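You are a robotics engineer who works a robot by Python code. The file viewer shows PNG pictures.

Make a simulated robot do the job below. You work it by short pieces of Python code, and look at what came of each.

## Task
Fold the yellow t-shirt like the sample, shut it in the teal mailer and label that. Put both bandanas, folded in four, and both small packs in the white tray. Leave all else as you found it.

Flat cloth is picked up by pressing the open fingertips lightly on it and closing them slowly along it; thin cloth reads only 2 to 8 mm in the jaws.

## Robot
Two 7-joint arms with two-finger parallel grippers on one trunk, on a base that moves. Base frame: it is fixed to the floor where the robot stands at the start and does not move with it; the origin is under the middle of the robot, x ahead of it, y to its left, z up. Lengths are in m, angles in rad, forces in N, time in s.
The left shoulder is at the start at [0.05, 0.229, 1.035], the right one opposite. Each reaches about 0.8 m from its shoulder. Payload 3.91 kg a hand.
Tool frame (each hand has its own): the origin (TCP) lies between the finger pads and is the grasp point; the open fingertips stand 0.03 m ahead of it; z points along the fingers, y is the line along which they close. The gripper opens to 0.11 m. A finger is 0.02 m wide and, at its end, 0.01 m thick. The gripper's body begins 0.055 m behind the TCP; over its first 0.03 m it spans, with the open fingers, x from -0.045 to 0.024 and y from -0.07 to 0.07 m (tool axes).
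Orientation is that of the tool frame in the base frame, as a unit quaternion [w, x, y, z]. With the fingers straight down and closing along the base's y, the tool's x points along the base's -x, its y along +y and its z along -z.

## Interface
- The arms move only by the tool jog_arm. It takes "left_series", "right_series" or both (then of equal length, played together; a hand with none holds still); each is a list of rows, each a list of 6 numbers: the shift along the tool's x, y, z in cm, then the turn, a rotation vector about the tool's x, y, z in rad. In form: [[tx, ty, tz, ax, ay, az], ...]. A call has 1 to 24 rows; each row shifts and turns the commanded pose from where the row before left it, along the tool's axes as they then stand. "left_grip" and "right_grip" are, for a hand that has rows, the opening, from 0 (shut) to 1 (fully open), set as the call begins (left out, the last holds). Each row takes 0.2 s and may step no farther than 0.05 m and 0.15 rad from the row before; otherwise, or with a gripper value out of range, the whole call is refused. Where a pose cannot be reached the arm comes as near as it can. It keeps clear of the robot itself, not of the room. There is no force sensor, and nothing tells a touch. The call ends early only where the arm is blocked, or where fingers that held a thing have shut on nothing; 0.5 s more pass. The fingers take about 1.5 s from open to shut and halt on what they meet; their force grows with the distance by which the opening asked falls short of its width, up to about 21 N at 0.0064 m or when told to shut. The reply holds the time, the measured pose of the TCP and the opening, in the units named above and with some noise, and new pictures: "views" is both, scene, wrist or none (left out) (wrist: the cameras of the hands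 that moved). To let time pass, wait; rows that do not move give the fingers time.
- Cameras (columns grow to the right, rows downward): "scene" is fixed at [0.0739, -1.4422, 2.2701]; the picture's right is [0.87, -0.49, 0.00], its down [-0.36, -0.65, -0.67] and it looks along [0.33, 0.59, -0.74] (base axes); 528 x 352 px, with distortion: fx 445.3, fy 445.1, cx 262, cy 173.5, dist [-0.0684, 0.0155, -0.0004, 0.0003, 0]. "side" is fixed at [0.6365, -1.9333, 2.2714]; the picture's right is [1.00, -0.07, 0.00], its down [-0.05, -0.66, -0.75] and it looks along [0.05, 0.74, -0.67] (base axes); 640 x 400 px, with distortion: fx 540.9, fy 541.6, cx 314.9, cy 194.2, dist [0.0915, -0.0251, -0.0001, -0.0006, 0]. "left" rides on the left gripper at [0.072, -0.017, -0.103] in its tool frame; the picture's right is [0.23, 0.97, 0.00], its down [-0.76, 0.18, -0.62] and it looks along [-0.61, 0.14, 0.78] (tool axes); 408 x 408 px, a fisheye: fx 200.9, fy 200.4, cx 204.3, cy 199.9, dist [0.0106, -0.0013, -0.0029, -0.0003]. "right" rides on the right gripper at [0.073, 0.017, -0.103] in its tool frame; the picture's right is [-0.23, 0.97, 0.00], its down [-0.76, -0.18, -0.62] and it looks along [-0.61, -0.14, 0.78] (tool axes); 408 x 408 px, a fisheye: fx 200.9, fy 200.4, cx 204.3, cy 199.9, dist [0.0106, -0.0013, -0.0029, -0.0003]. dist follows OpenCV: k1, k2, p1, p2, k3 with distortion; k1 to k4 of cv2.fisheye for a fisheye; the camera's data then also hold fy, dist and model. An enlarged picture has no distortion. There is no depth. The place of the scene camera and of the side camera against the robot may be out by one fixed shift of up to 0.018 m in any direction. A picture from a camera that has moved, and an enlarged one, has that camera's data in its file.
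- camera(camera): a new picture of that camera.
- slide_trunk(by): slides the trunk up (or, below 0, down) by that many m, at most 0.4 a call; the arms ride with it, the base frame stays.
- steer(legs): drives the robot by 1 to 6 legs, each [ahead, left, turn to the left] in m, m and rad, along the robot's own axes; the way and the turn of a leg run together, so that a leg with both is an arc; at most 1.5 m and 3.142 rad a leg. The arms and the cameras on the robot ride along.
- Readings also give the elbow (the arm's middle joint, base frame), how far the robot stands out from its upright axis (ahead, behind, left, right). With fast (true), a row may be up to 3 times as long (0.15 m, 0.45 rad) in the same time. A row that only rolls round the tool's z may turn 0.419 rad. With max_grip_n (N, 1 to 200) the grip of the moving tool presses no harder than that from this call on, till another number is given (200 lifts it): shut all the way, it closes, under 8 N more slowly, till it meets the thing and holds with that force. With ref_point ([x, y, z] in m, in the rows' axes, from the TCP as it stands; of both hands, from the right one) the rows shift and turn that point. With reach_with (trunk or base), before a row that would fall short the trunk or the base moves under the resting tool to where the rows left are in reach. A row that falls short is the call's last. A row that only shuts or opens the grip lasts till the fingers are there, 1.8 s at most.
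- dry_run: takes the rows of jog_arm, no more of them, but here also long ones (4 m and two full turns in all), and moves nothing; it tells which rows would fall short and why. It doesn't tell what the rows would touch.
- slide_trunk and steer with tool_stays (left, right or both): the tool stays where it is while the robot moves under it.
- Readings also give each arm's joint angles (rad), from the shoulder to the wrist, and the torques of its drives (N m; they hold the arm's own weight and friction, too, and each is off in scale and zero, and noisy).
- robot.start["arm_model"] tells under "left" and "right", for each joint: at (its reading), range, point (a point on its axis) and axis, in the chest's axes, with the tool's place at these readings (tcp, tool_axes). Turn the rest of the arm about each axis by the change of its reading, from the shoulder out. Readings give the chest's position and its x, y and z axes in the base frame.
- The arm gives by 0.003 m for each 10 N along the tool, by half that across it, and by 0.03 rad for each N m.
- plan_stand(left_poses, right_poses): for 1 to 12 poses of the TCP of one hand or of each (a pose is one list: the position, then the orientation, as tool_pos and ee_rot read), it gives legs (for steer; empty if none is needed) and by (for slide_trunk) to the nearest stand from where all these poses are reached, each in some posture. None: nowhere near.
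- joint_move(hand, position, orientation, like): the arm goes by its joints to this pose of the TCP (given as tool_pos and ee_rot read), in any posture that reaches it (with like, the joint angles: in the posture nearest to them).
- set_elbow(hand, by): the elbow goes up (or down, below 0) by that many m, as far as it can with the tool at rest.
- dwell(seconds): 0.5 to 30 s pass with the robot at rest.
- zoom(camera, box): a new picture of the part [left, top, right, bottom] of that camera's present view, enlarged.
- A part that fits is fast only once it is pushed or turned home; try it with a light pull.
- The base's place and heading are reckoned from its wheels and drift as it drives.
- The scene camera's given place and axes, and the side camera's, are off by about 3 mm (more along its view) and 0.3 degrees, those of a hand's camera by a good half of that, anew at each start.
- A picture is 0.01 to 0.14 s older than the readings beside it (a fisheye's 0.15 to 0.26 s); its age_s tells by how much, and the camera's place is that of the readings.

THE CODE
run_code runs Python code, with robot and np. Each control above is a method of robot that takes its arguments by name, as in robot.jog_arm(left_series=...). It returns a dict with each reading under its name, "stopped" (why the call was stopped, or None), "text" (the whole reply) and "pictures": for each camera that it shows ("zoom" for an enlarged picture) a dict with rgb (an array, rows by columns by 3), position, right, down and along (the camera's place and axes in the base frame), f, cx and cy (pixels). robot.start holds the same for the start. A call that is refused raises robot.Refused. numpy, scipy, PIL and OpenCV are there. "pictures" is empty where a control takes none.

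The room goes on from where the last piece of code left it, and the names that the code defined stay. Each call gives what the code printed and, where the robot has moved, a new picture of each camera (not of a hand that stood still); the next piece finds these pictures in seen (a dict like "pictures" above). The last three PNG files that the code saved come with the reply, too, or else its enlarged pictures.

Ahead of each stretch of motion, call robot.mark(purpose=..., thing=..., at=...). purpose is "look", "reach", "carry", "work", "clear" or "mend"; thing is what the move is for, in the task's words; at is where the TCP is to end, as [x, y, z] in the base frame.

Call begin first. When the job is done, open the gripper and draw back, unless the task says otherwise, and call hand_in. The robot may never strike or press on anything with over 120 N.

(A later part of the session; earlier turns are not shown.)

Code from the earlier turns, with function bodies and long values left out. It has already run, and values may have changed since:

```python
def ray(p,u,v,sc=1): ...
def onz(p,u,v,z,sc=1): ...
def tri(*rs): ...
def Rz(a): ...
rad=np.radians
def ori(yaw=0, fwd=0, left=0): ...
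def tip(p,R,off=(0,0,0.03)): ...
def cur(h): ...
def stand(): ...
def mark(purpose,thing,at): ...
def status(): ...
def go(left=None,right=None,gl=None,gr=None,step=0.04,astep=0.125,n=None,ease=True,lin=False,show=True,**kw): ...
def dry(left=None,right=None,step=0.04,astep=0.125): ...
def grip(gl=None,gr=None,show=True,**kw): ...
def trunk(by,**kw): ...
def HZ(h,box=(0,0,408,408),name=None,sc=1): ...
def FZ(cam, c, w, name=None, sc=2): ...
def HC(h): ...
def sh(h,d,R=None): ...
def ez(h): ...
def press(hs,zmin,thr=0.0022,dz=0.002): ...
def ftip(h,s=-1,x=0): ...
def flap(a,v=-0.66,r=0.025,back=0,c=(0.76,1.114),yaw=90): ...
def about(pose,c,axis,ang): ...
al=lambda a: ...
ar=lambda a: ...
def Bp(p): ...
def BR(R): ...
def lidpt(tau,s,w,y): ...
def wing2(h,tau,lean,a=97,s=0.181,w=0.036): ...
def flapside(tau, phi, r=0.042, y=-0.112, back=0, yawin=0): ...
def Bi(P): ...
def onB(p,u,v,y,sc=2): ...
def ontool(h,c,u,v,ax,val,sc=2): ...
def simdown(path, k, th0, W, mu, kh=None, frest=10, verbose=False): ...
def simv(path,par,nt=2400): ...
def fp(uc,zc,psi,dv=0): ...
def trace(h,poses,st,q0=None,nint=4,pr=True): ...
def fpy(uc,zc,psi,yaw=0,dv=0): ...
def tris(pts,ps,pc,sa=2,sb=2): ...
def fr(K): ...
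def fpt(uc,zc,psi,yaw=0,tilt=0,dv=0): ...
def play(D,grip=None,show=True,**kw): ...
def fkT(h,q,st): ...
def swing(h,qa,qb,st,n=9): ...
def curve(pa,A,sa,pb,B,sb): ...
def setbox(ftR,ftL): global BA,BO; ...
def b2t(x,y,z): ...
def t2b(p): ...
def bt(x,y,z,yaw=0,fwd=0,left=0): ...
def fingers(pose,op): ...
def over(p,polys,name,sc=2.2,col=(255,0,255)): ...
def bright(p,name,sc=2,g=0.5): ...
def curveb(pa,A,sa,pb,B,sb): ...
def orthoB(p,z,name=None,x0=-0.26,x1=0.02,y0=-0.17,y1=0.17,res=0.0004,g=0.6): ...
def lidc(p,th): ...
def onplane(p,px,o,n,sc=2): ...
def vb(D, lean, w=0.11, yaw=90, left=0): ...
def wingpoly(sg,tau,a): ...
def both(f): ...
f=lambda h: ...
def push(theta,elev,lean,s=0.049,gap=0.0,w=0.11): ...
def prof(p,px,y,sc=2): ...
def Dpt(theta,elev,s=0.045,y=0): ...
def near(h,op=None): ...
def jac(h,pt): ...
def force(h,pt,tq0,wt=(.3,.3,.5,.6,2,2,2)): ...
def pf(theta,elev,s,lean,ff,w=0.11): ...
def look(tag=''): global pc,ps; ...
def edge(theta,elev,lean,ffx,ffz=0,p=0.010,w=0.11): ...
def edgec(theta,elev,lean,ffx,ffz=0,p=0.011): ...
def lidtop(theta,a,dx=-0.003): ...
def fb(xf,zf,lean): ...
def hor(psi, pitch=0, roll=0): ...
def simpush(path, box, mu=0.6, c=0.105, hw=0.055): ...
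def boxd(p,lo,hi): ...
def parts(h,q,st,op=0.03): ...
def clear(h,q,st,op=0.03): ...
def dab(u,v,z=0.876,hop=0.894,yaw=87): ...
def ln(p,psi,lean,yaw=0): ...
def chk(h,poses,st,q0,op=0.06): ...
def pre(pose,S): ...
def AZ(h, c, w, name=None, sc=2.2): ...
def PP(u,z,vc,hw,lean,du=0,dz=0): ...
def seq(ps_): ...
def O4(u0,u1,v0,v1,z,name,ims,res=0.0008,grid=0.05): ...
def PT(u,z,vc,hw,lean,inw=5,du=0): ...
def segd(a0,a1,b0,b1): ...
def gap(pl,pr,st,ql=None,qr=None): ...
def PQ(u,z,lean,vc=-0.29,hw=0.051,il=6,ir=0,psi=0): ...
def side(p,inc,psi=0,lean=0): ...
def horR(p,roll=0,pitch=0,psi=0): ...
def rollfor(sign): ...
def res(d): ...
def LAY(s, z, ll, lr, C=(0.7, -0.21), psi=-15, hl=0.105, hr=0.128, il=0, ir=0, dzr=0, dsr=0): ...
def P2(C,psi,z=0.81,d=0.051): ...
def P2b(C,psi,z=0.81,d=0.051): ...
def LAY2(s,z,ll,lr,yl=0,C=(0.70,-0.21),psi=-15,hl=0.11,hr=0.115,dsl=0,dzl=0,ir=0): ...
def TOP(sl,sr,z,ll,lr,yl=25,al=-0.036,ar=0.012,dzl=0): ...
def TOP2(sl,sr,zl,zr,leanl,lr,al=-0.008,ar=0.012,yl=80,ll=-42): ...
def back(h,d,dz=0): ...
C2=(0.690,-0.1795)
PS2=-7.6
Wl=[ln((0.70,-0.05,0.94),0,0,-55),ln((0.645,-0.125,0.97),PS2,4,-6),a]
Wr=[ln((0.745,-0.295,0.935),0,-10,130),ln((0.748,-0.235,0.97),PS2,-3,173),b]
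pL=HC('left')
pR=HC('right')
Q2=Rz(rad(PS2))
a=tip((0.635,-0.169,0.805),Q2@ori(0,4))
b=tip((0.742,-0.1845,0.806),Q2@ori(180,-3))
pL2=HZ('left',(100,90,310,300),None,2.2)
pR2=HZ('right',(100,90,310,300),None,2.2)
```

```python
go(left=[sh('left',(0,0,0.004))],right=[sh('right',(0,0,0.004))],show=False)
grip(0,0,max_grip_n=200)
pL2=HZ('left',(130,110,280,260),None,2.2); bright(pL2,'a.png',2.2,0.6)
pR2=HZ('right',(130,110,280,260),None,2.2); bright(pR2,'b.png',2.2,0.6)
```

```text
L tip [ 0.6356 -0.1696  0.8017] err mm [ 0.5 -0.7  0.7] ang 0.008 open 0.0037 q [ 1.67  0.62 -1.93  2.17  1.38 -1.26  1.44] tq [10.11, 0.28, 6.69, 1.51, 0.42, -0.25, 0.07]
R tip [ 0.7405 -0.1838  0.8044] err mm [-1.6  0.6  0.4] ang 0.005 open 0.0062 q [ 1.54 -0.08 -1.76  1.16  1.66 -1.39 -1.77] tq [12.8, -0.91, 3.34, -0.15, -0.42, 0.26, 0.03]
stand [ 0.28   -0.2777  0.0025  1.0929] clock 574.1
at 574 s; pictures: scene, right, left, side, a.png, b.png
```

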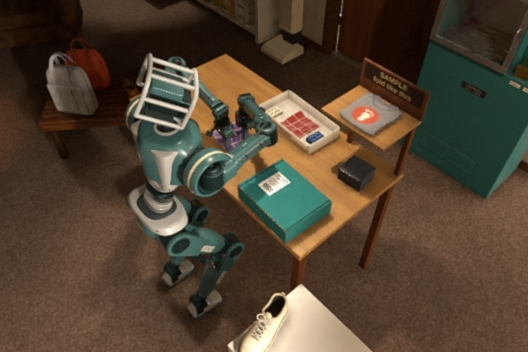

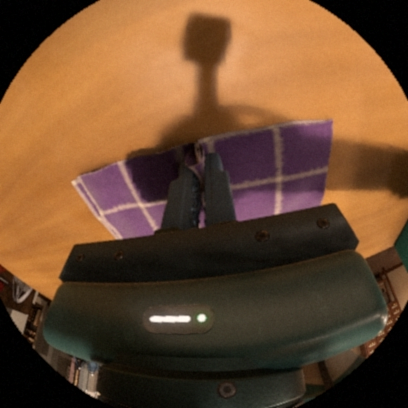

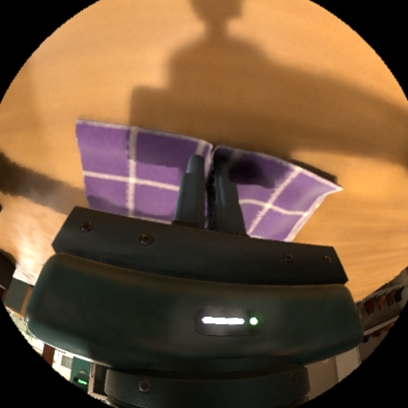

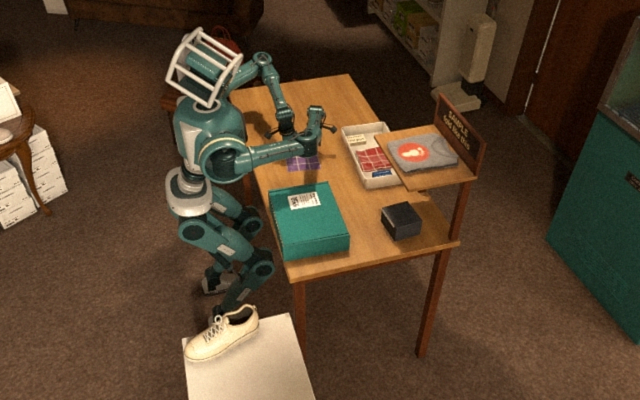

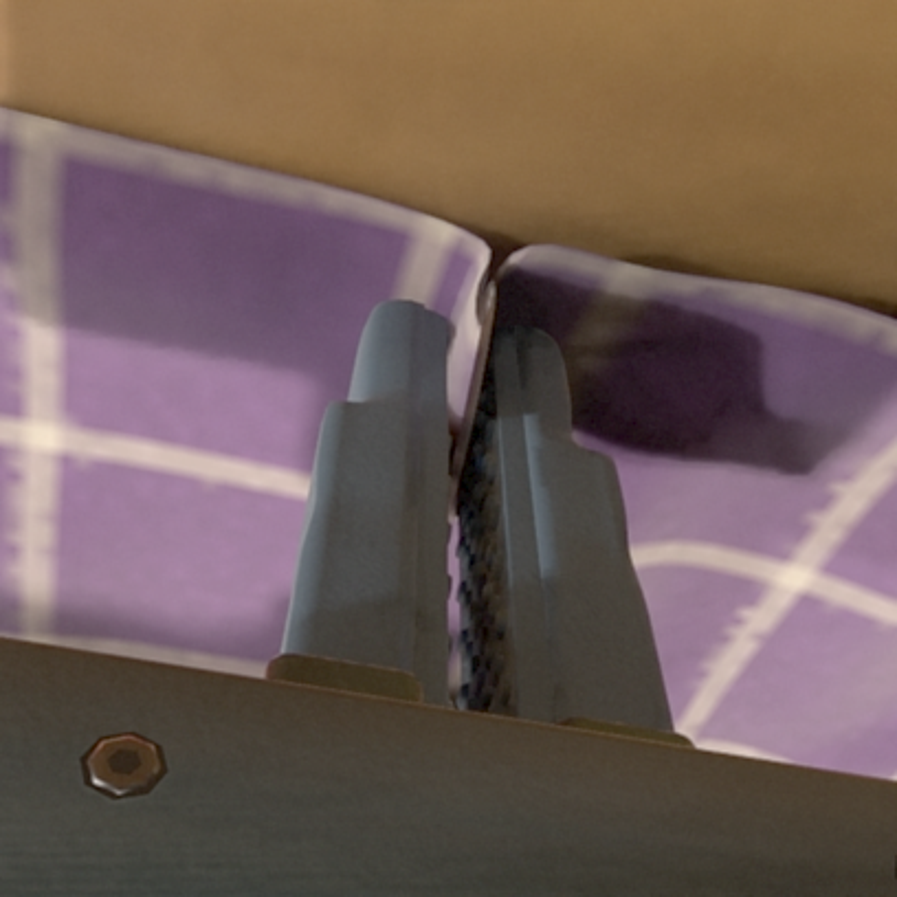

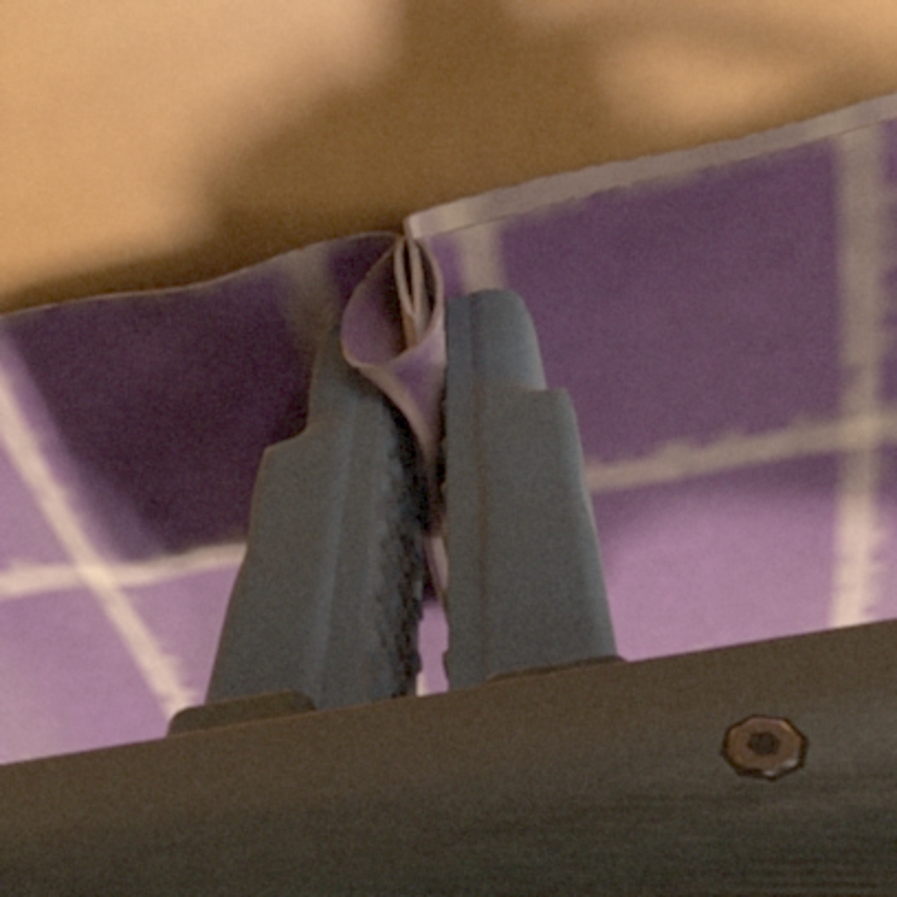

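```python
path=[PQ(0.70,0.935,0,vc=-0.185,hw=0.0545,il=4,ir=3,psi=78),PQ(0.745,0.975,8,vc=-0.22,hw=0.053,il=5,ir=2,psi=50),PQ(0.82,0.99,22,vc=-0.26,hw=0.052,il=6,ir=1,psi=20),PQ(0.90,0.995,38,vc=-0.282,psi=-2),PQ(0.99,0.985,50,vc=-0.282,psi=-2),PQ(1.05,0.953,58,vc=-0.282,psi=-2)]
ql=qr=None
for p in path: ql,qr=gap(p['left'],p['right'],stand(),ql,qr)
first=dict(left=sh('left',(0,0,0.06)),right=sh('right',(0,0,0.06)))
S=seq([first]+path[:1])
r=dry(**seq([first]+path))
if 'short' not in r['text']:
    mark('carry','purple bandana',path[0]['right'][0])
    go(**S,step=0.02,astep=0.1)
    pL2=HZ('left',(100,60,310,270),None,2.2); bright(pL2,'a.png',2.2,0.7)
    pR2=HZ('right',(100,60,310,270),None,2.2); bright(pR2,'b.png',2.2,0.7)
    pC=FZ('side',(0.70,-0.18,0.87),0.35,'c.png')
```

```text
ql [ 1.89  0.65 -1.7   2.12  1.76 -1.47  1.24] 0.0000 qr [ 1.75 -0.05 -1.62  1.14  1.81 -1.6  -1.74] 0.0000 fore-fore 0.130 Lneck-Rfore 0.129 Rneck-Lfore 0.133
ql [ 1.94  0.53 -1.67  1.91  1.73 -1.57  0.65] 0.0000 qr [ 1.81  0.19 -1.6   1.33  1.79 -1.5  -1.3 ] 0.0000 fore-fore 0.130 Lneck-Rfore 0.130 Rneck-Lfore 0.130
ql [ 1.94  0.41 -1.72  1.68  1.52 -1.44  0.03] 0.0000 qr [ 1.84  0.38 -1.63  1.5   1.56 -1.34 -0.77] 0.0000 fore-fore 0.128 Lneck-Rfore 0.128 Rneck-Lfore 0.128
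ql [ 1.88  0.39 -1.77  1.51  1.3  -1.12 -0.41] 0.0000 qr [ 1.85  0.34 -1.71  1.5   1.21 -1.31 -0.31] 0.0000 fore-fore 0.123 Lneck-Rfore 0.122 Rneck-Lfore 0.123
ql [ 1.78  0.28 -1.82  1.24  1.09 -0.89 -0.44] 0.0000 qr [ 1.77  0.24 -1.78  1.22  0.99 -1.08 -0.33] 0.0000 fore-fore 0.123 Lneck-Rfore 0.122 Rneck-Lfore 0.123
ql [ 1.66  0.17 -1.86  0.96  0.93 -0.67 -0.41] 0.0000 qr [ 1.65  0.12 -1.84  0.95  0.82 -0.87 -0.29] 0.0000 fore-fore 0.123 Lneck-Rfore 0.122 Rneck-Lfore 0.123
rows 21 every row is in reach
L tip [ 0.6487 -0.1745  0.9344] err mm [ 0.8 -0.7 -0.7] ang 0.006 open 0.0037 q [ 1.91  0.64 -1.71  2.12  1.77 -1.47  1.24] tq [11.92, -1.13, 8.76, -0.69, 0.39, -0.46, 0.09]
R tip [ 0.7512 -0.1954  0.9341] err mm [-1.   0.5 -1. ] ang 0.009 open 0.0062 q [ 1.76 -0.04 -1.64  1.16  1.84 -1.58 -1.74] tq [14.58, 0.82, 4.09, -1.05, -0.43, 0.02, 0.08]
stand [ 0.28   -0.2777  0.0025  1.09  ] clock 576.2
at 577 s; pictures: scene, right, left, side, a.png, b.png, c.png
```

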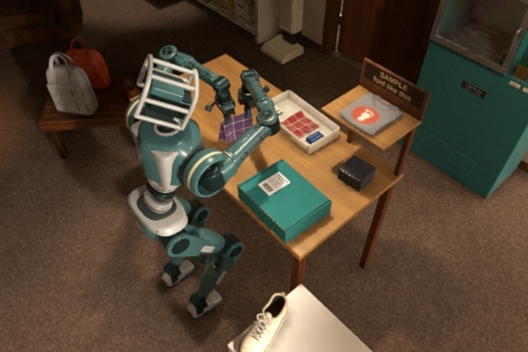

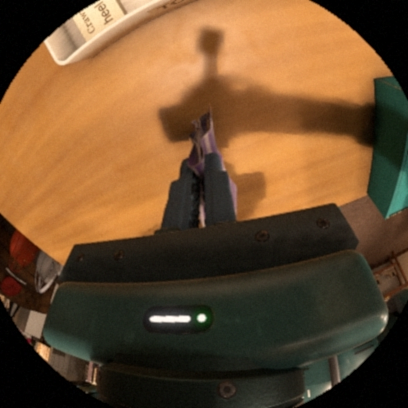

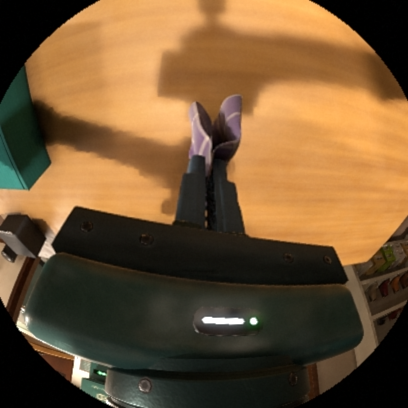

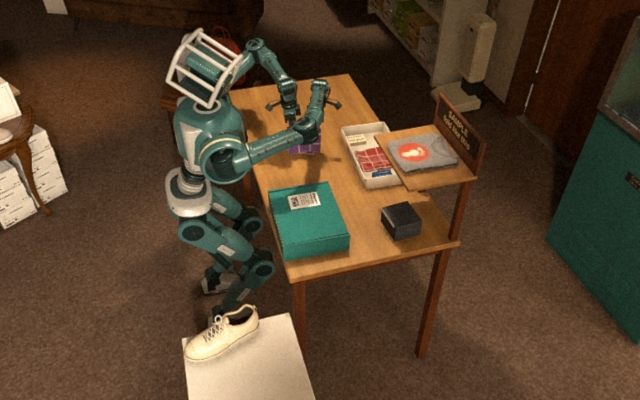

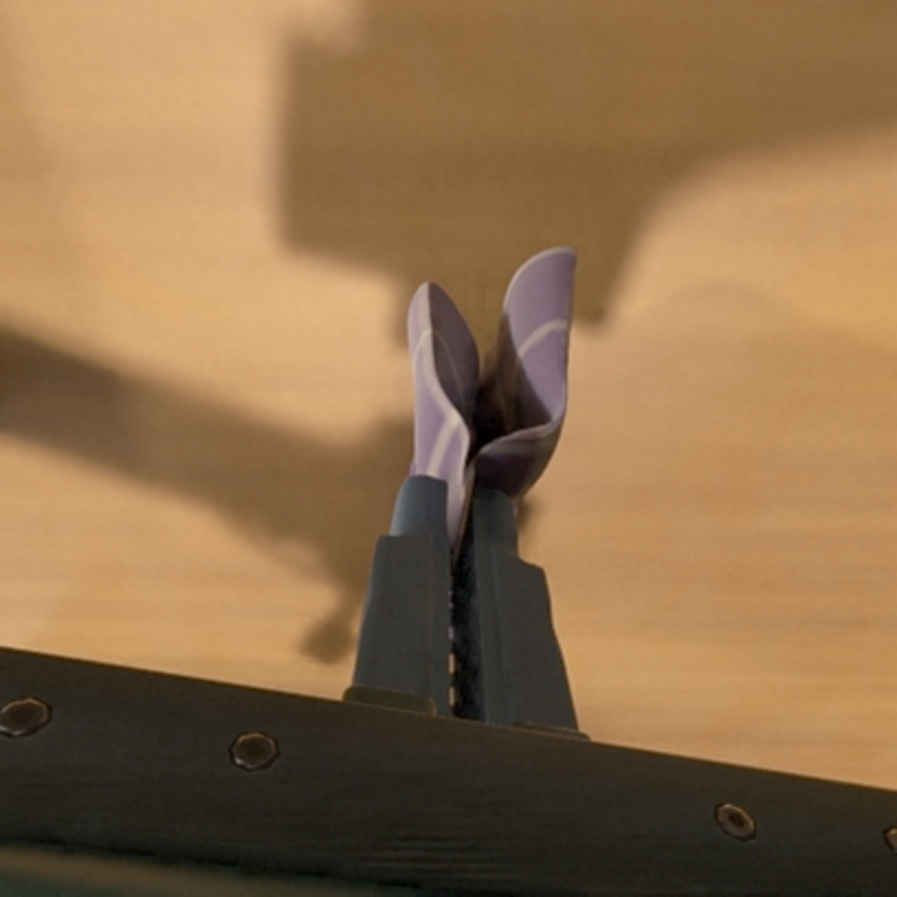

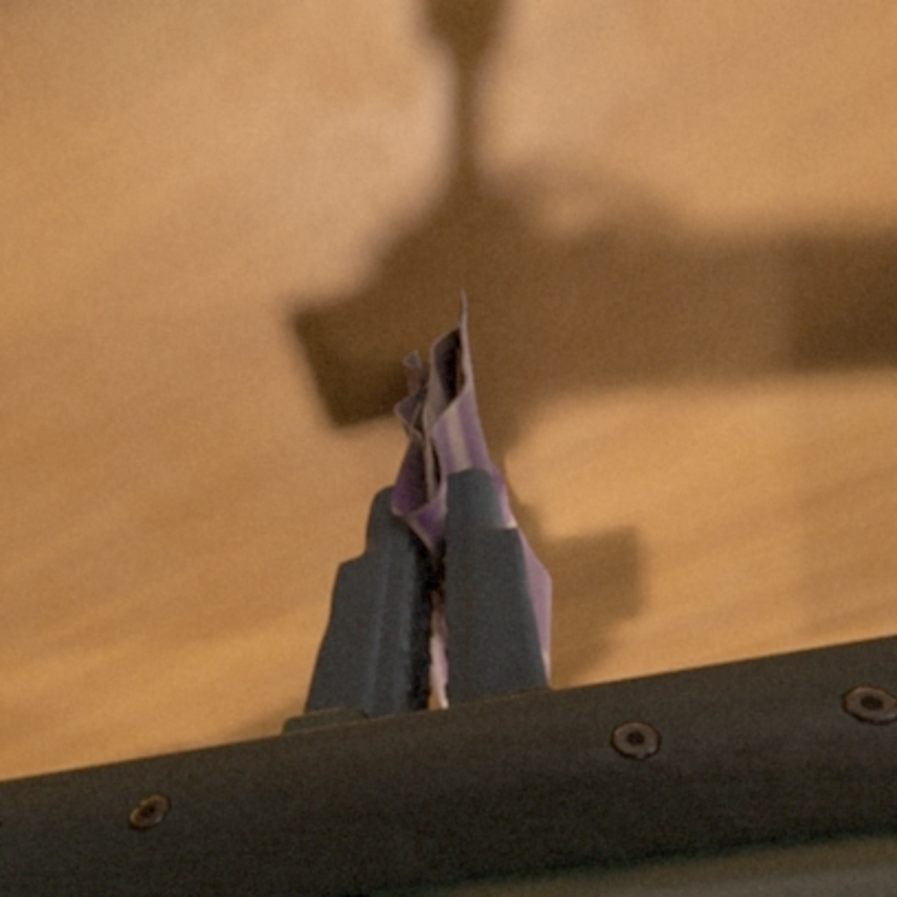

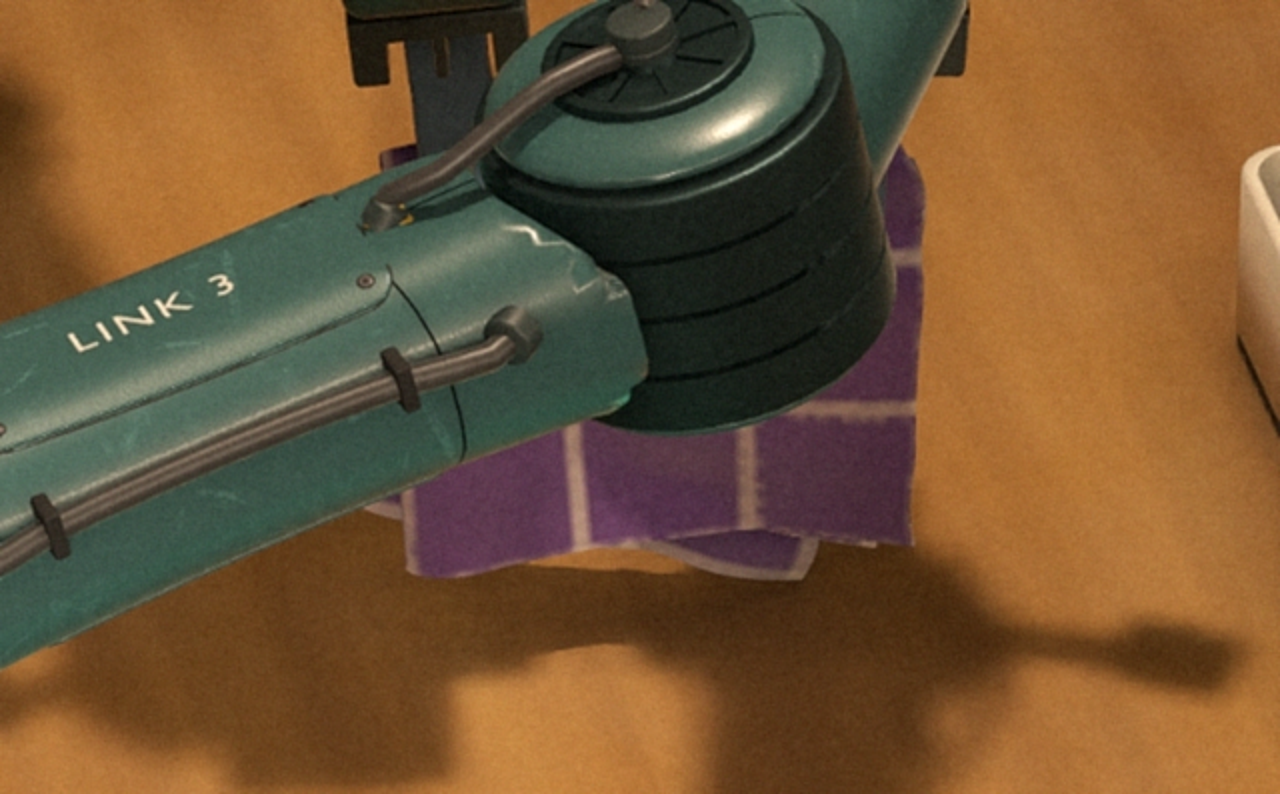

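```python
pS=FZ('scene',(0.70,-0.18,0.88),0.25,None); bright(pS,'a.png',2,0.8)
pC=FZ('side',(0.70,-0.18,0.85),0.25,None); bright(pC,'b.png',2,0.8)
```

```text
at 579 s; pictures: a.png, b.png
```

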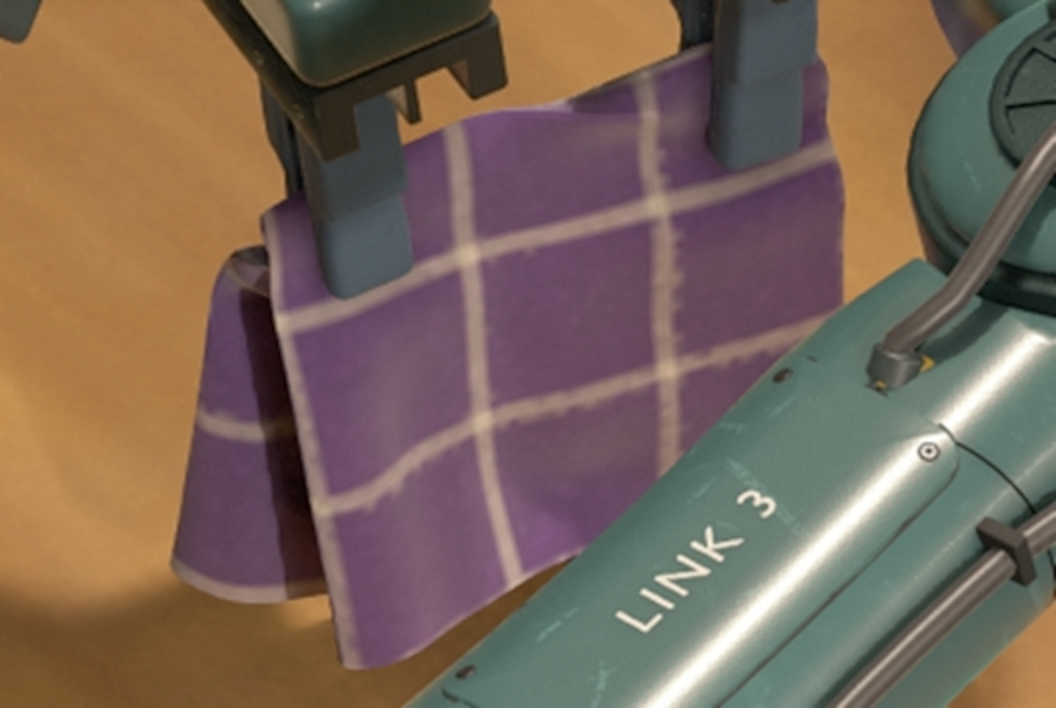

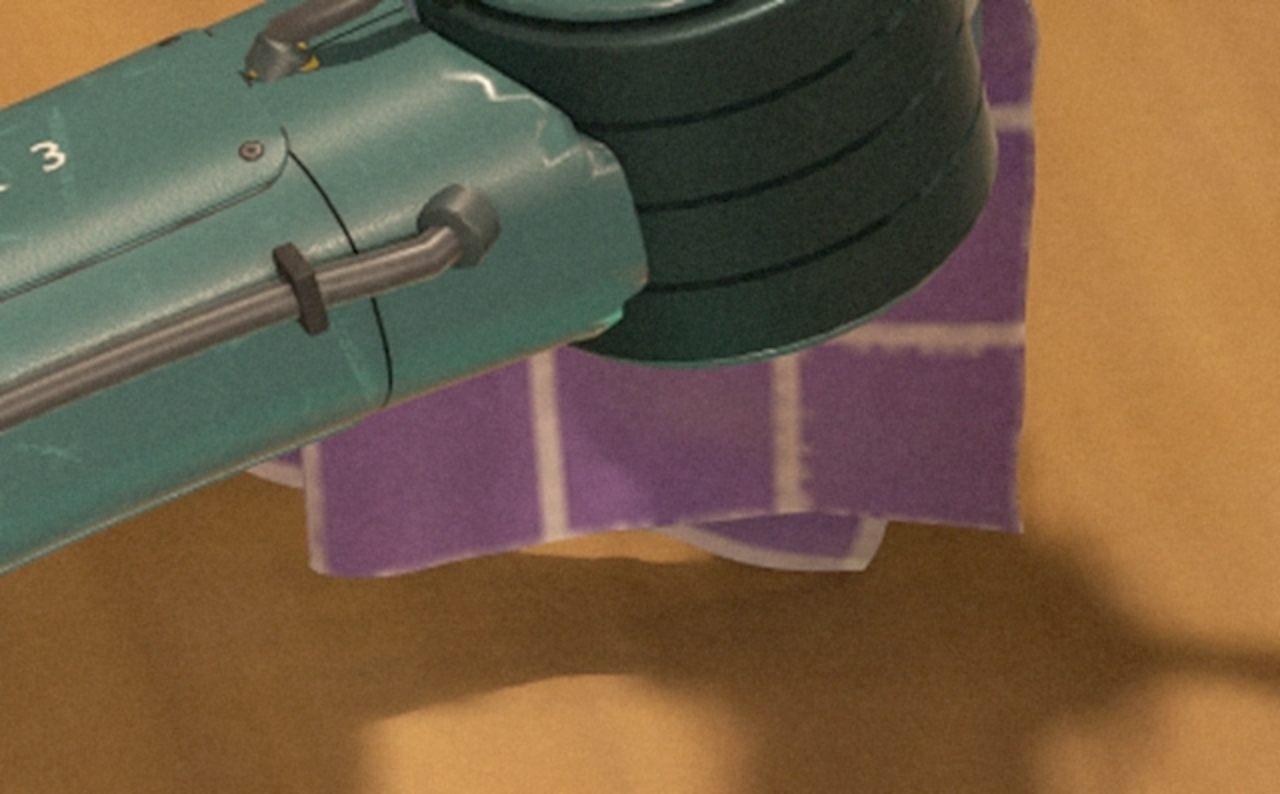

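```python
VC=-0.292
path=[PQ(0.745,0.98,8,vc=-0.225,hw=0.053,il=5,ir=2,psi=50),PQ(0.82,1.0,22,vc=-0.268,hw=0.052,il=6,ir=1,psi=20),PQ(0.90,1.003,38,vc=VC,psi=-2),PQ(0.99,0.995,50,vc=VC,psi=-2),PQ(1.047,0.962,58,vc=VC,psi=-2)]
S=seq(path)
r=dry(**S)
if 'short' not in r['text']:
    mark('carry','purple bandana, to the white tray',PQ(0.968,0.831,29,vc=VC,psi=-2)['right'][0])
    go(**S,step=0.025,astep=0.1)
    pS=FZ('scene',(1.0,-0.29,0.88),0.4,'a.png')
    pL2=HZ('left',(80,40,330,290),None,2.2); bright(pL2,'b.png',2.2,0.8)
    pR2=HZ('right',(80,40,330,290),None,2.2); bright(pR2,'c.png',2.2,0.8)
```

```text
rows 18 every row is in reach
L tip [ 1.0495 -0.2443  0.9599] err mm [ 1.  -1.2 -2. ] ang 0.007 open 0.0037 q [ 1.65  0.15 -1.8   0.96  0.92 -0.72 -0.45] tq [20.14, 2.64, 7.55, -1.71, -0.51, -0.12, 0.06]
R tip [ 1.0455 -0.3414  0.9597] err mm [ 0.2  1.4 -2.3] ang 0.006 open 0.0037 q [ 1.7   0.16 -1.9   1.01  0.86 -0.86 -0.26] tq [16.85, 0.67, 3.31, -1.06, -0.73, -0.16, 0.06]
stand [ 0.28   -0.2777  0.0025  1.0906] clock 583.7
at 585 s; pictures: scene, right, left, side, a.png, b.png, c.png
```

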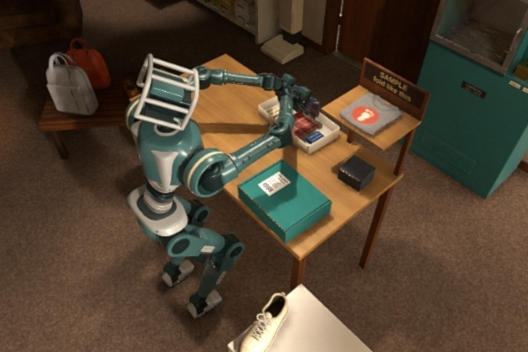

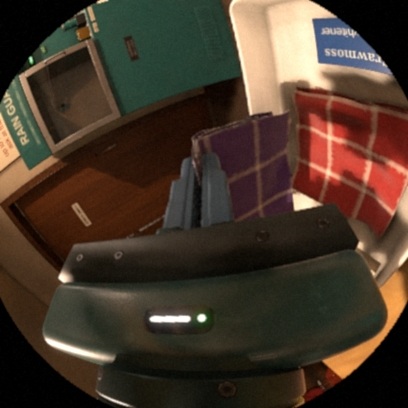

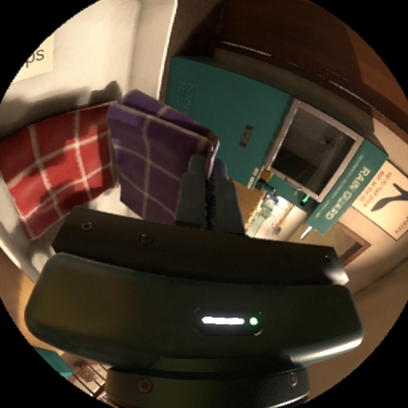

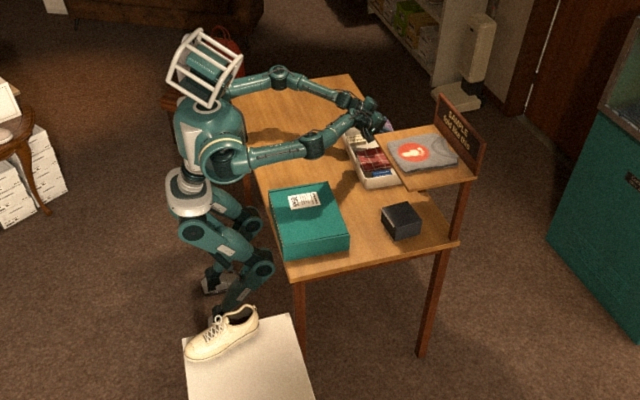

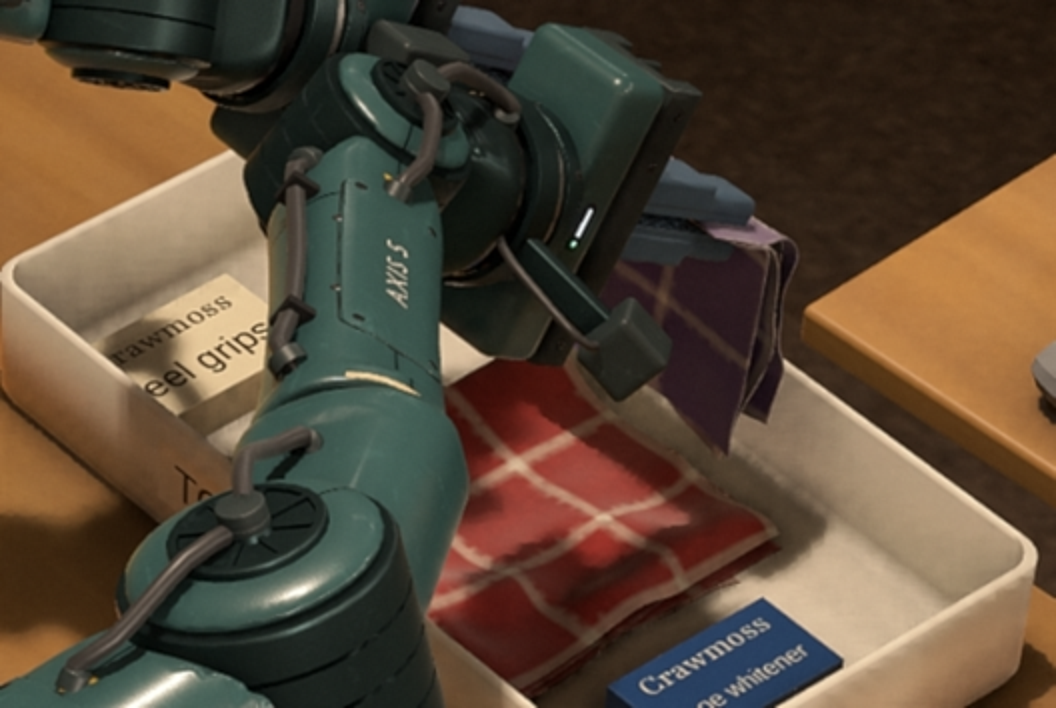

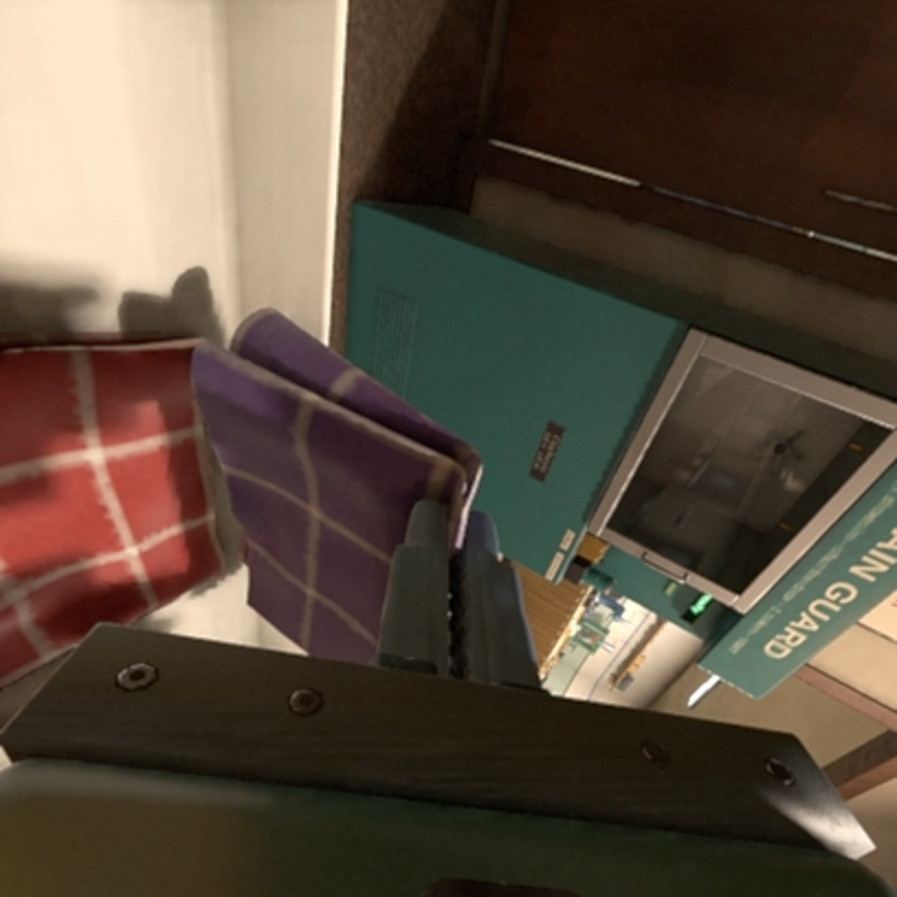

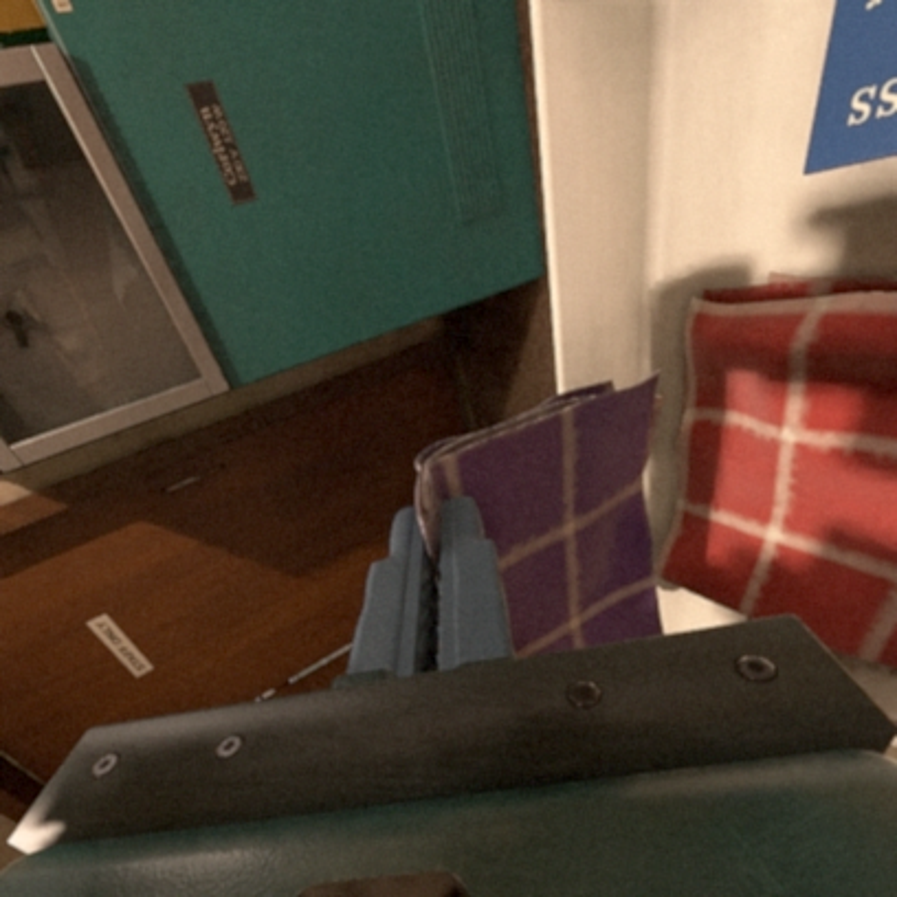

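```python
K=tris({'nearR':((727,455),(660,371)),'farR':((768,420),(611,381)),'redcorner':((778,533),(694,299))},pS,pR2,2,2.2)
for px in ((197,342),(265,310)):
    for z in (0.845,0.855,0.865): print(px,onz(pL2,*px,z,2.2).round(3))
print(tri(ray(pL2,248,603,2.2),ray(pR2,660,371,2.2)))
print(onz(pL2,205,338,0.812,2.2).round(3))
```

```text
nearR [ 1.0489 -0.3545  0.8485] 0.0036
farR [ 1.0723 -0.3515  0.8507] 0.0029
redcorner [ 1.0655 -0.3698  0.8089] 0.0029
(197, 342) [ 1.048 -0.227  0.845]
(197, 342) [ 1.041 -0.222  0.855]
(197, 342) [ 1.035 -0.218  0.865]
(265, 310) [ 1.079 -0.219  0.845]
(265, 310) [ 1.071 -0.215  0.855]
(265, 310) [ 1.062 -0.212  0.865]
(array([ 1.0469, -0.3569,  0.8554]), np.float64(0.0008))
[ 1.074 -0.24   0.812]
at 585 s; pictures: none, as the robot has not moved
```

```python
VC=-0.298
path=[PQ(1.062,0.945,58,vc=VC,psi=-2),PQ(1.062,0.925,57,vc=VC,psi=-2),PQ(1.033,0.91,52,vc=VC,psi=-2),PQ(0.994,0.878,41,vc=VC,psi=-2),PQ(0.968,0.848,33,vc=VC,psi=-2),PQ(0.956,0.832,29,vc=VC,psi=-2)]
S=seq(path)
r=dry(**S)
if 'short' not in r['text']:
    go(**S,step=0.015,astep=0.1)
    pS=FZ('scene',(1.0,-0.29,0.83),0.35,'a.png')
    pL2=HZ('left',(80,40,380,340),None,2.2); bright(pL2,'b.png',2.2,0.8)
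    pR2=HZ('right',(30,40,330,340),None,2.2); bright(pR2,'c.png',2.2,0.8)
```

```text
rows 7 every row is in reach
L tip [ 0.9578 -0.2492  0.8302] err mm [ 0.2 -0.1 -1.8] ang 0.005 open 0.0037 q [ 1.53  0.16 -1.75  1.    1.31 -0.98 -0.67] tq [18.77, 0.84, 7.12, -0.92, -0.34, 0.07, 0.09]
R tip [ 0.9538 -0.3473  0.83  ] err mm [-0.5  1.6 -2. ] ang 0.006 open 0.0037 q [ 1.6   0.21 -1.87  1.09  1.28 -1.03 -0.51] tq [15.91, -0.5, 3.46, -0.48, -0.38, -0.07, 0.04]
stand [ 0.28   -0.2777  0.0025  1.0905] clock 589.7
at 590 s; pictures: scene, right, left, side, a.png, b.png, c.png
```

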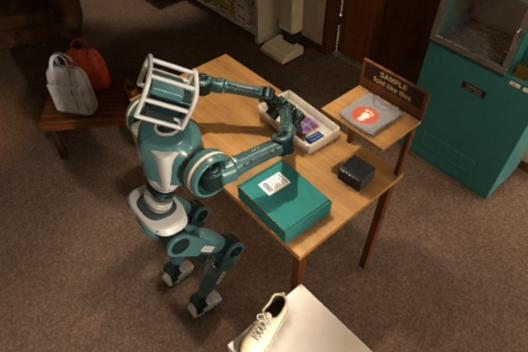

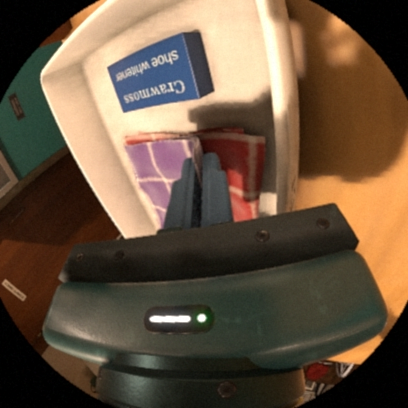

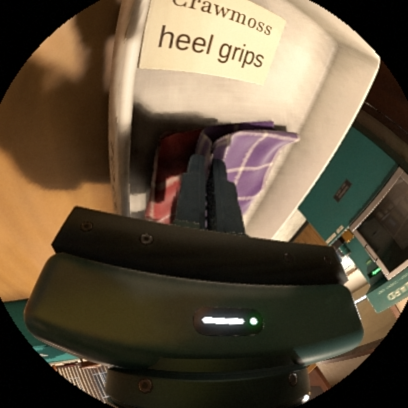

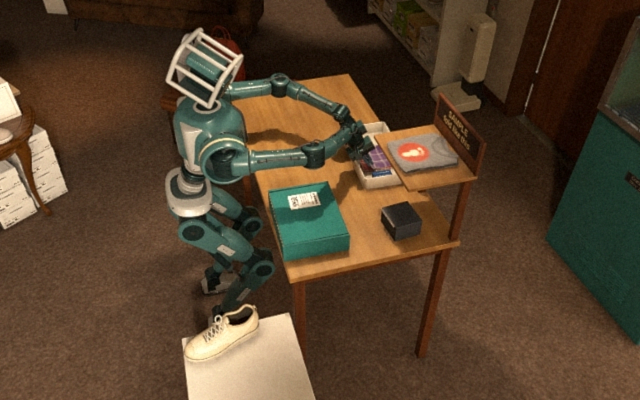

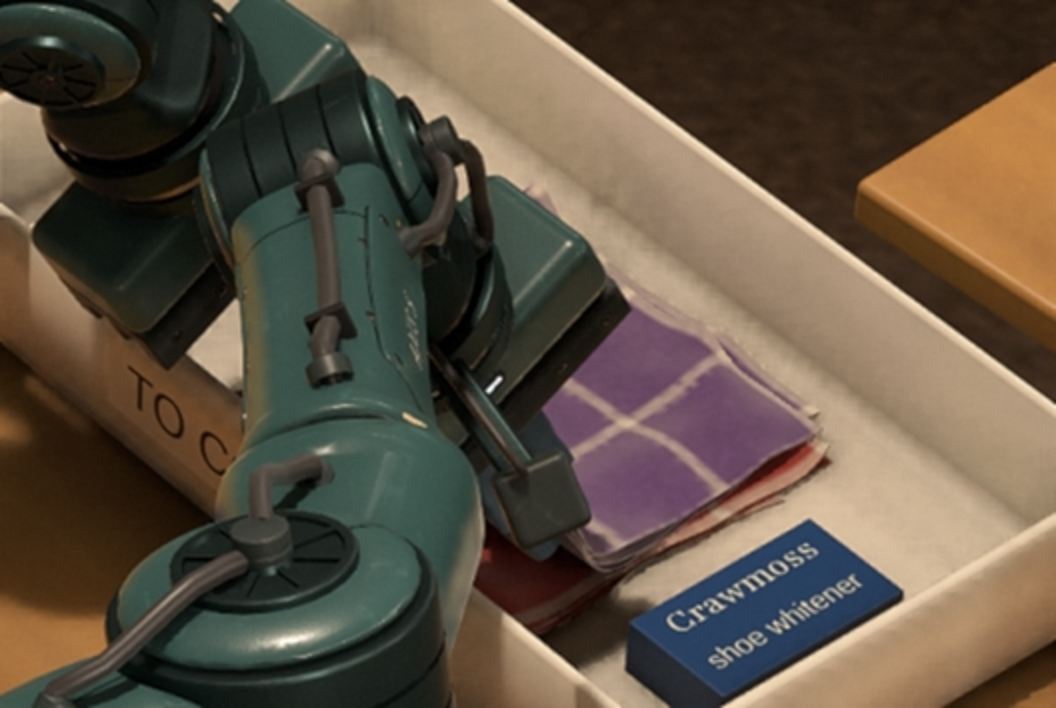

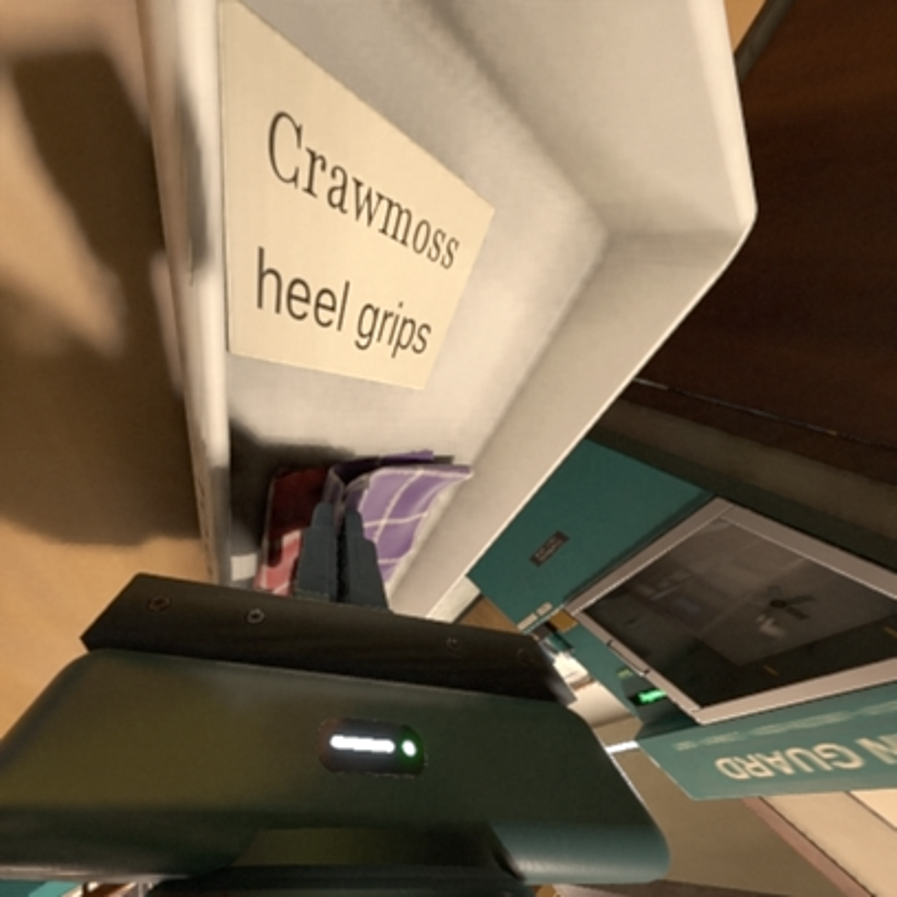

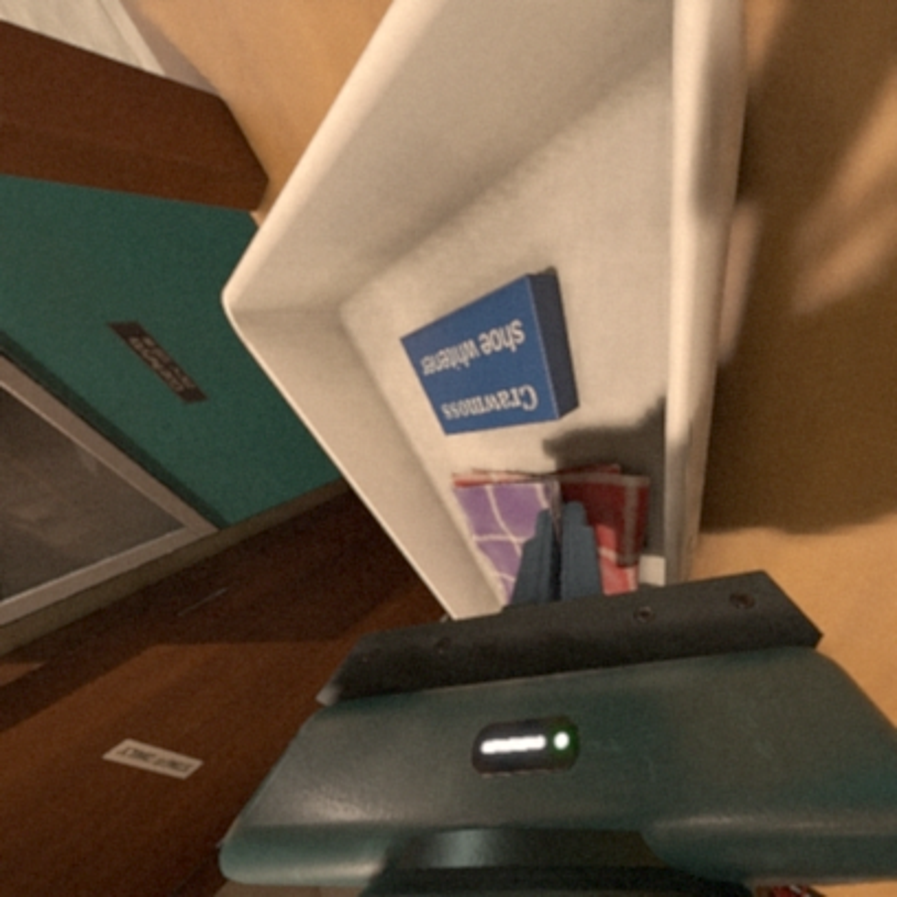

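```python
path=[PQ(0.942,0.85,31,vc=VC,psi=-2),PQ(0.918,0.882,31,vc=VC,psi=-2),PQ(0.888,0.918,28,vc=VC,psi=-2,hw=0.054)]
S=seq(path)
r=dry(**S)
if 'short' not in r['text']:
    mark('clear','purple bandana',path[-1]['right'][0])
    grip(0.018,0.018,show=False)
    go(**S,step=0.015,astep=0.1)
    pS=FZ('scene',(0.99,-0.29,0.82),0.35,'a.png')
    pL2=AZ('left',(0.99,-0.29,0.82),0.22,'b.png')
    pR2=AZ('right',(0.99,-0.29,0.82),0.22,'c.png')
```

```text
rows 4 every row is in reach
L tip [ 0.8906 -0.2461  0.9167] err mm [ 0.9 -0.1 -1.3] ang 0.004 open 0.0177 q [ 1.72  0.32 -1.72  1.42  1.34 -1.16 -0.46] tq [17.02, -0.12, 9.46, -1.11, -0.17, 0.33, -0.03]
R tip [ 0.8863 -0.3512  0.9164] err mm [ 0.1  0.7 -1.7] ang 0.004 open 0.0177 q [ 1.78  0.38 -1.8   1.48  1.32 -1.23 -0.35] tq [14.92, -1.05, 5.16, -0.58, -0.32, 0.05, 0.06]
stand [ 0.28   -0.2777  0.0025  1.0902] clock 592.5
at 592 s; pictures: scene, right, left, side, a.png, b.png, c.png
```

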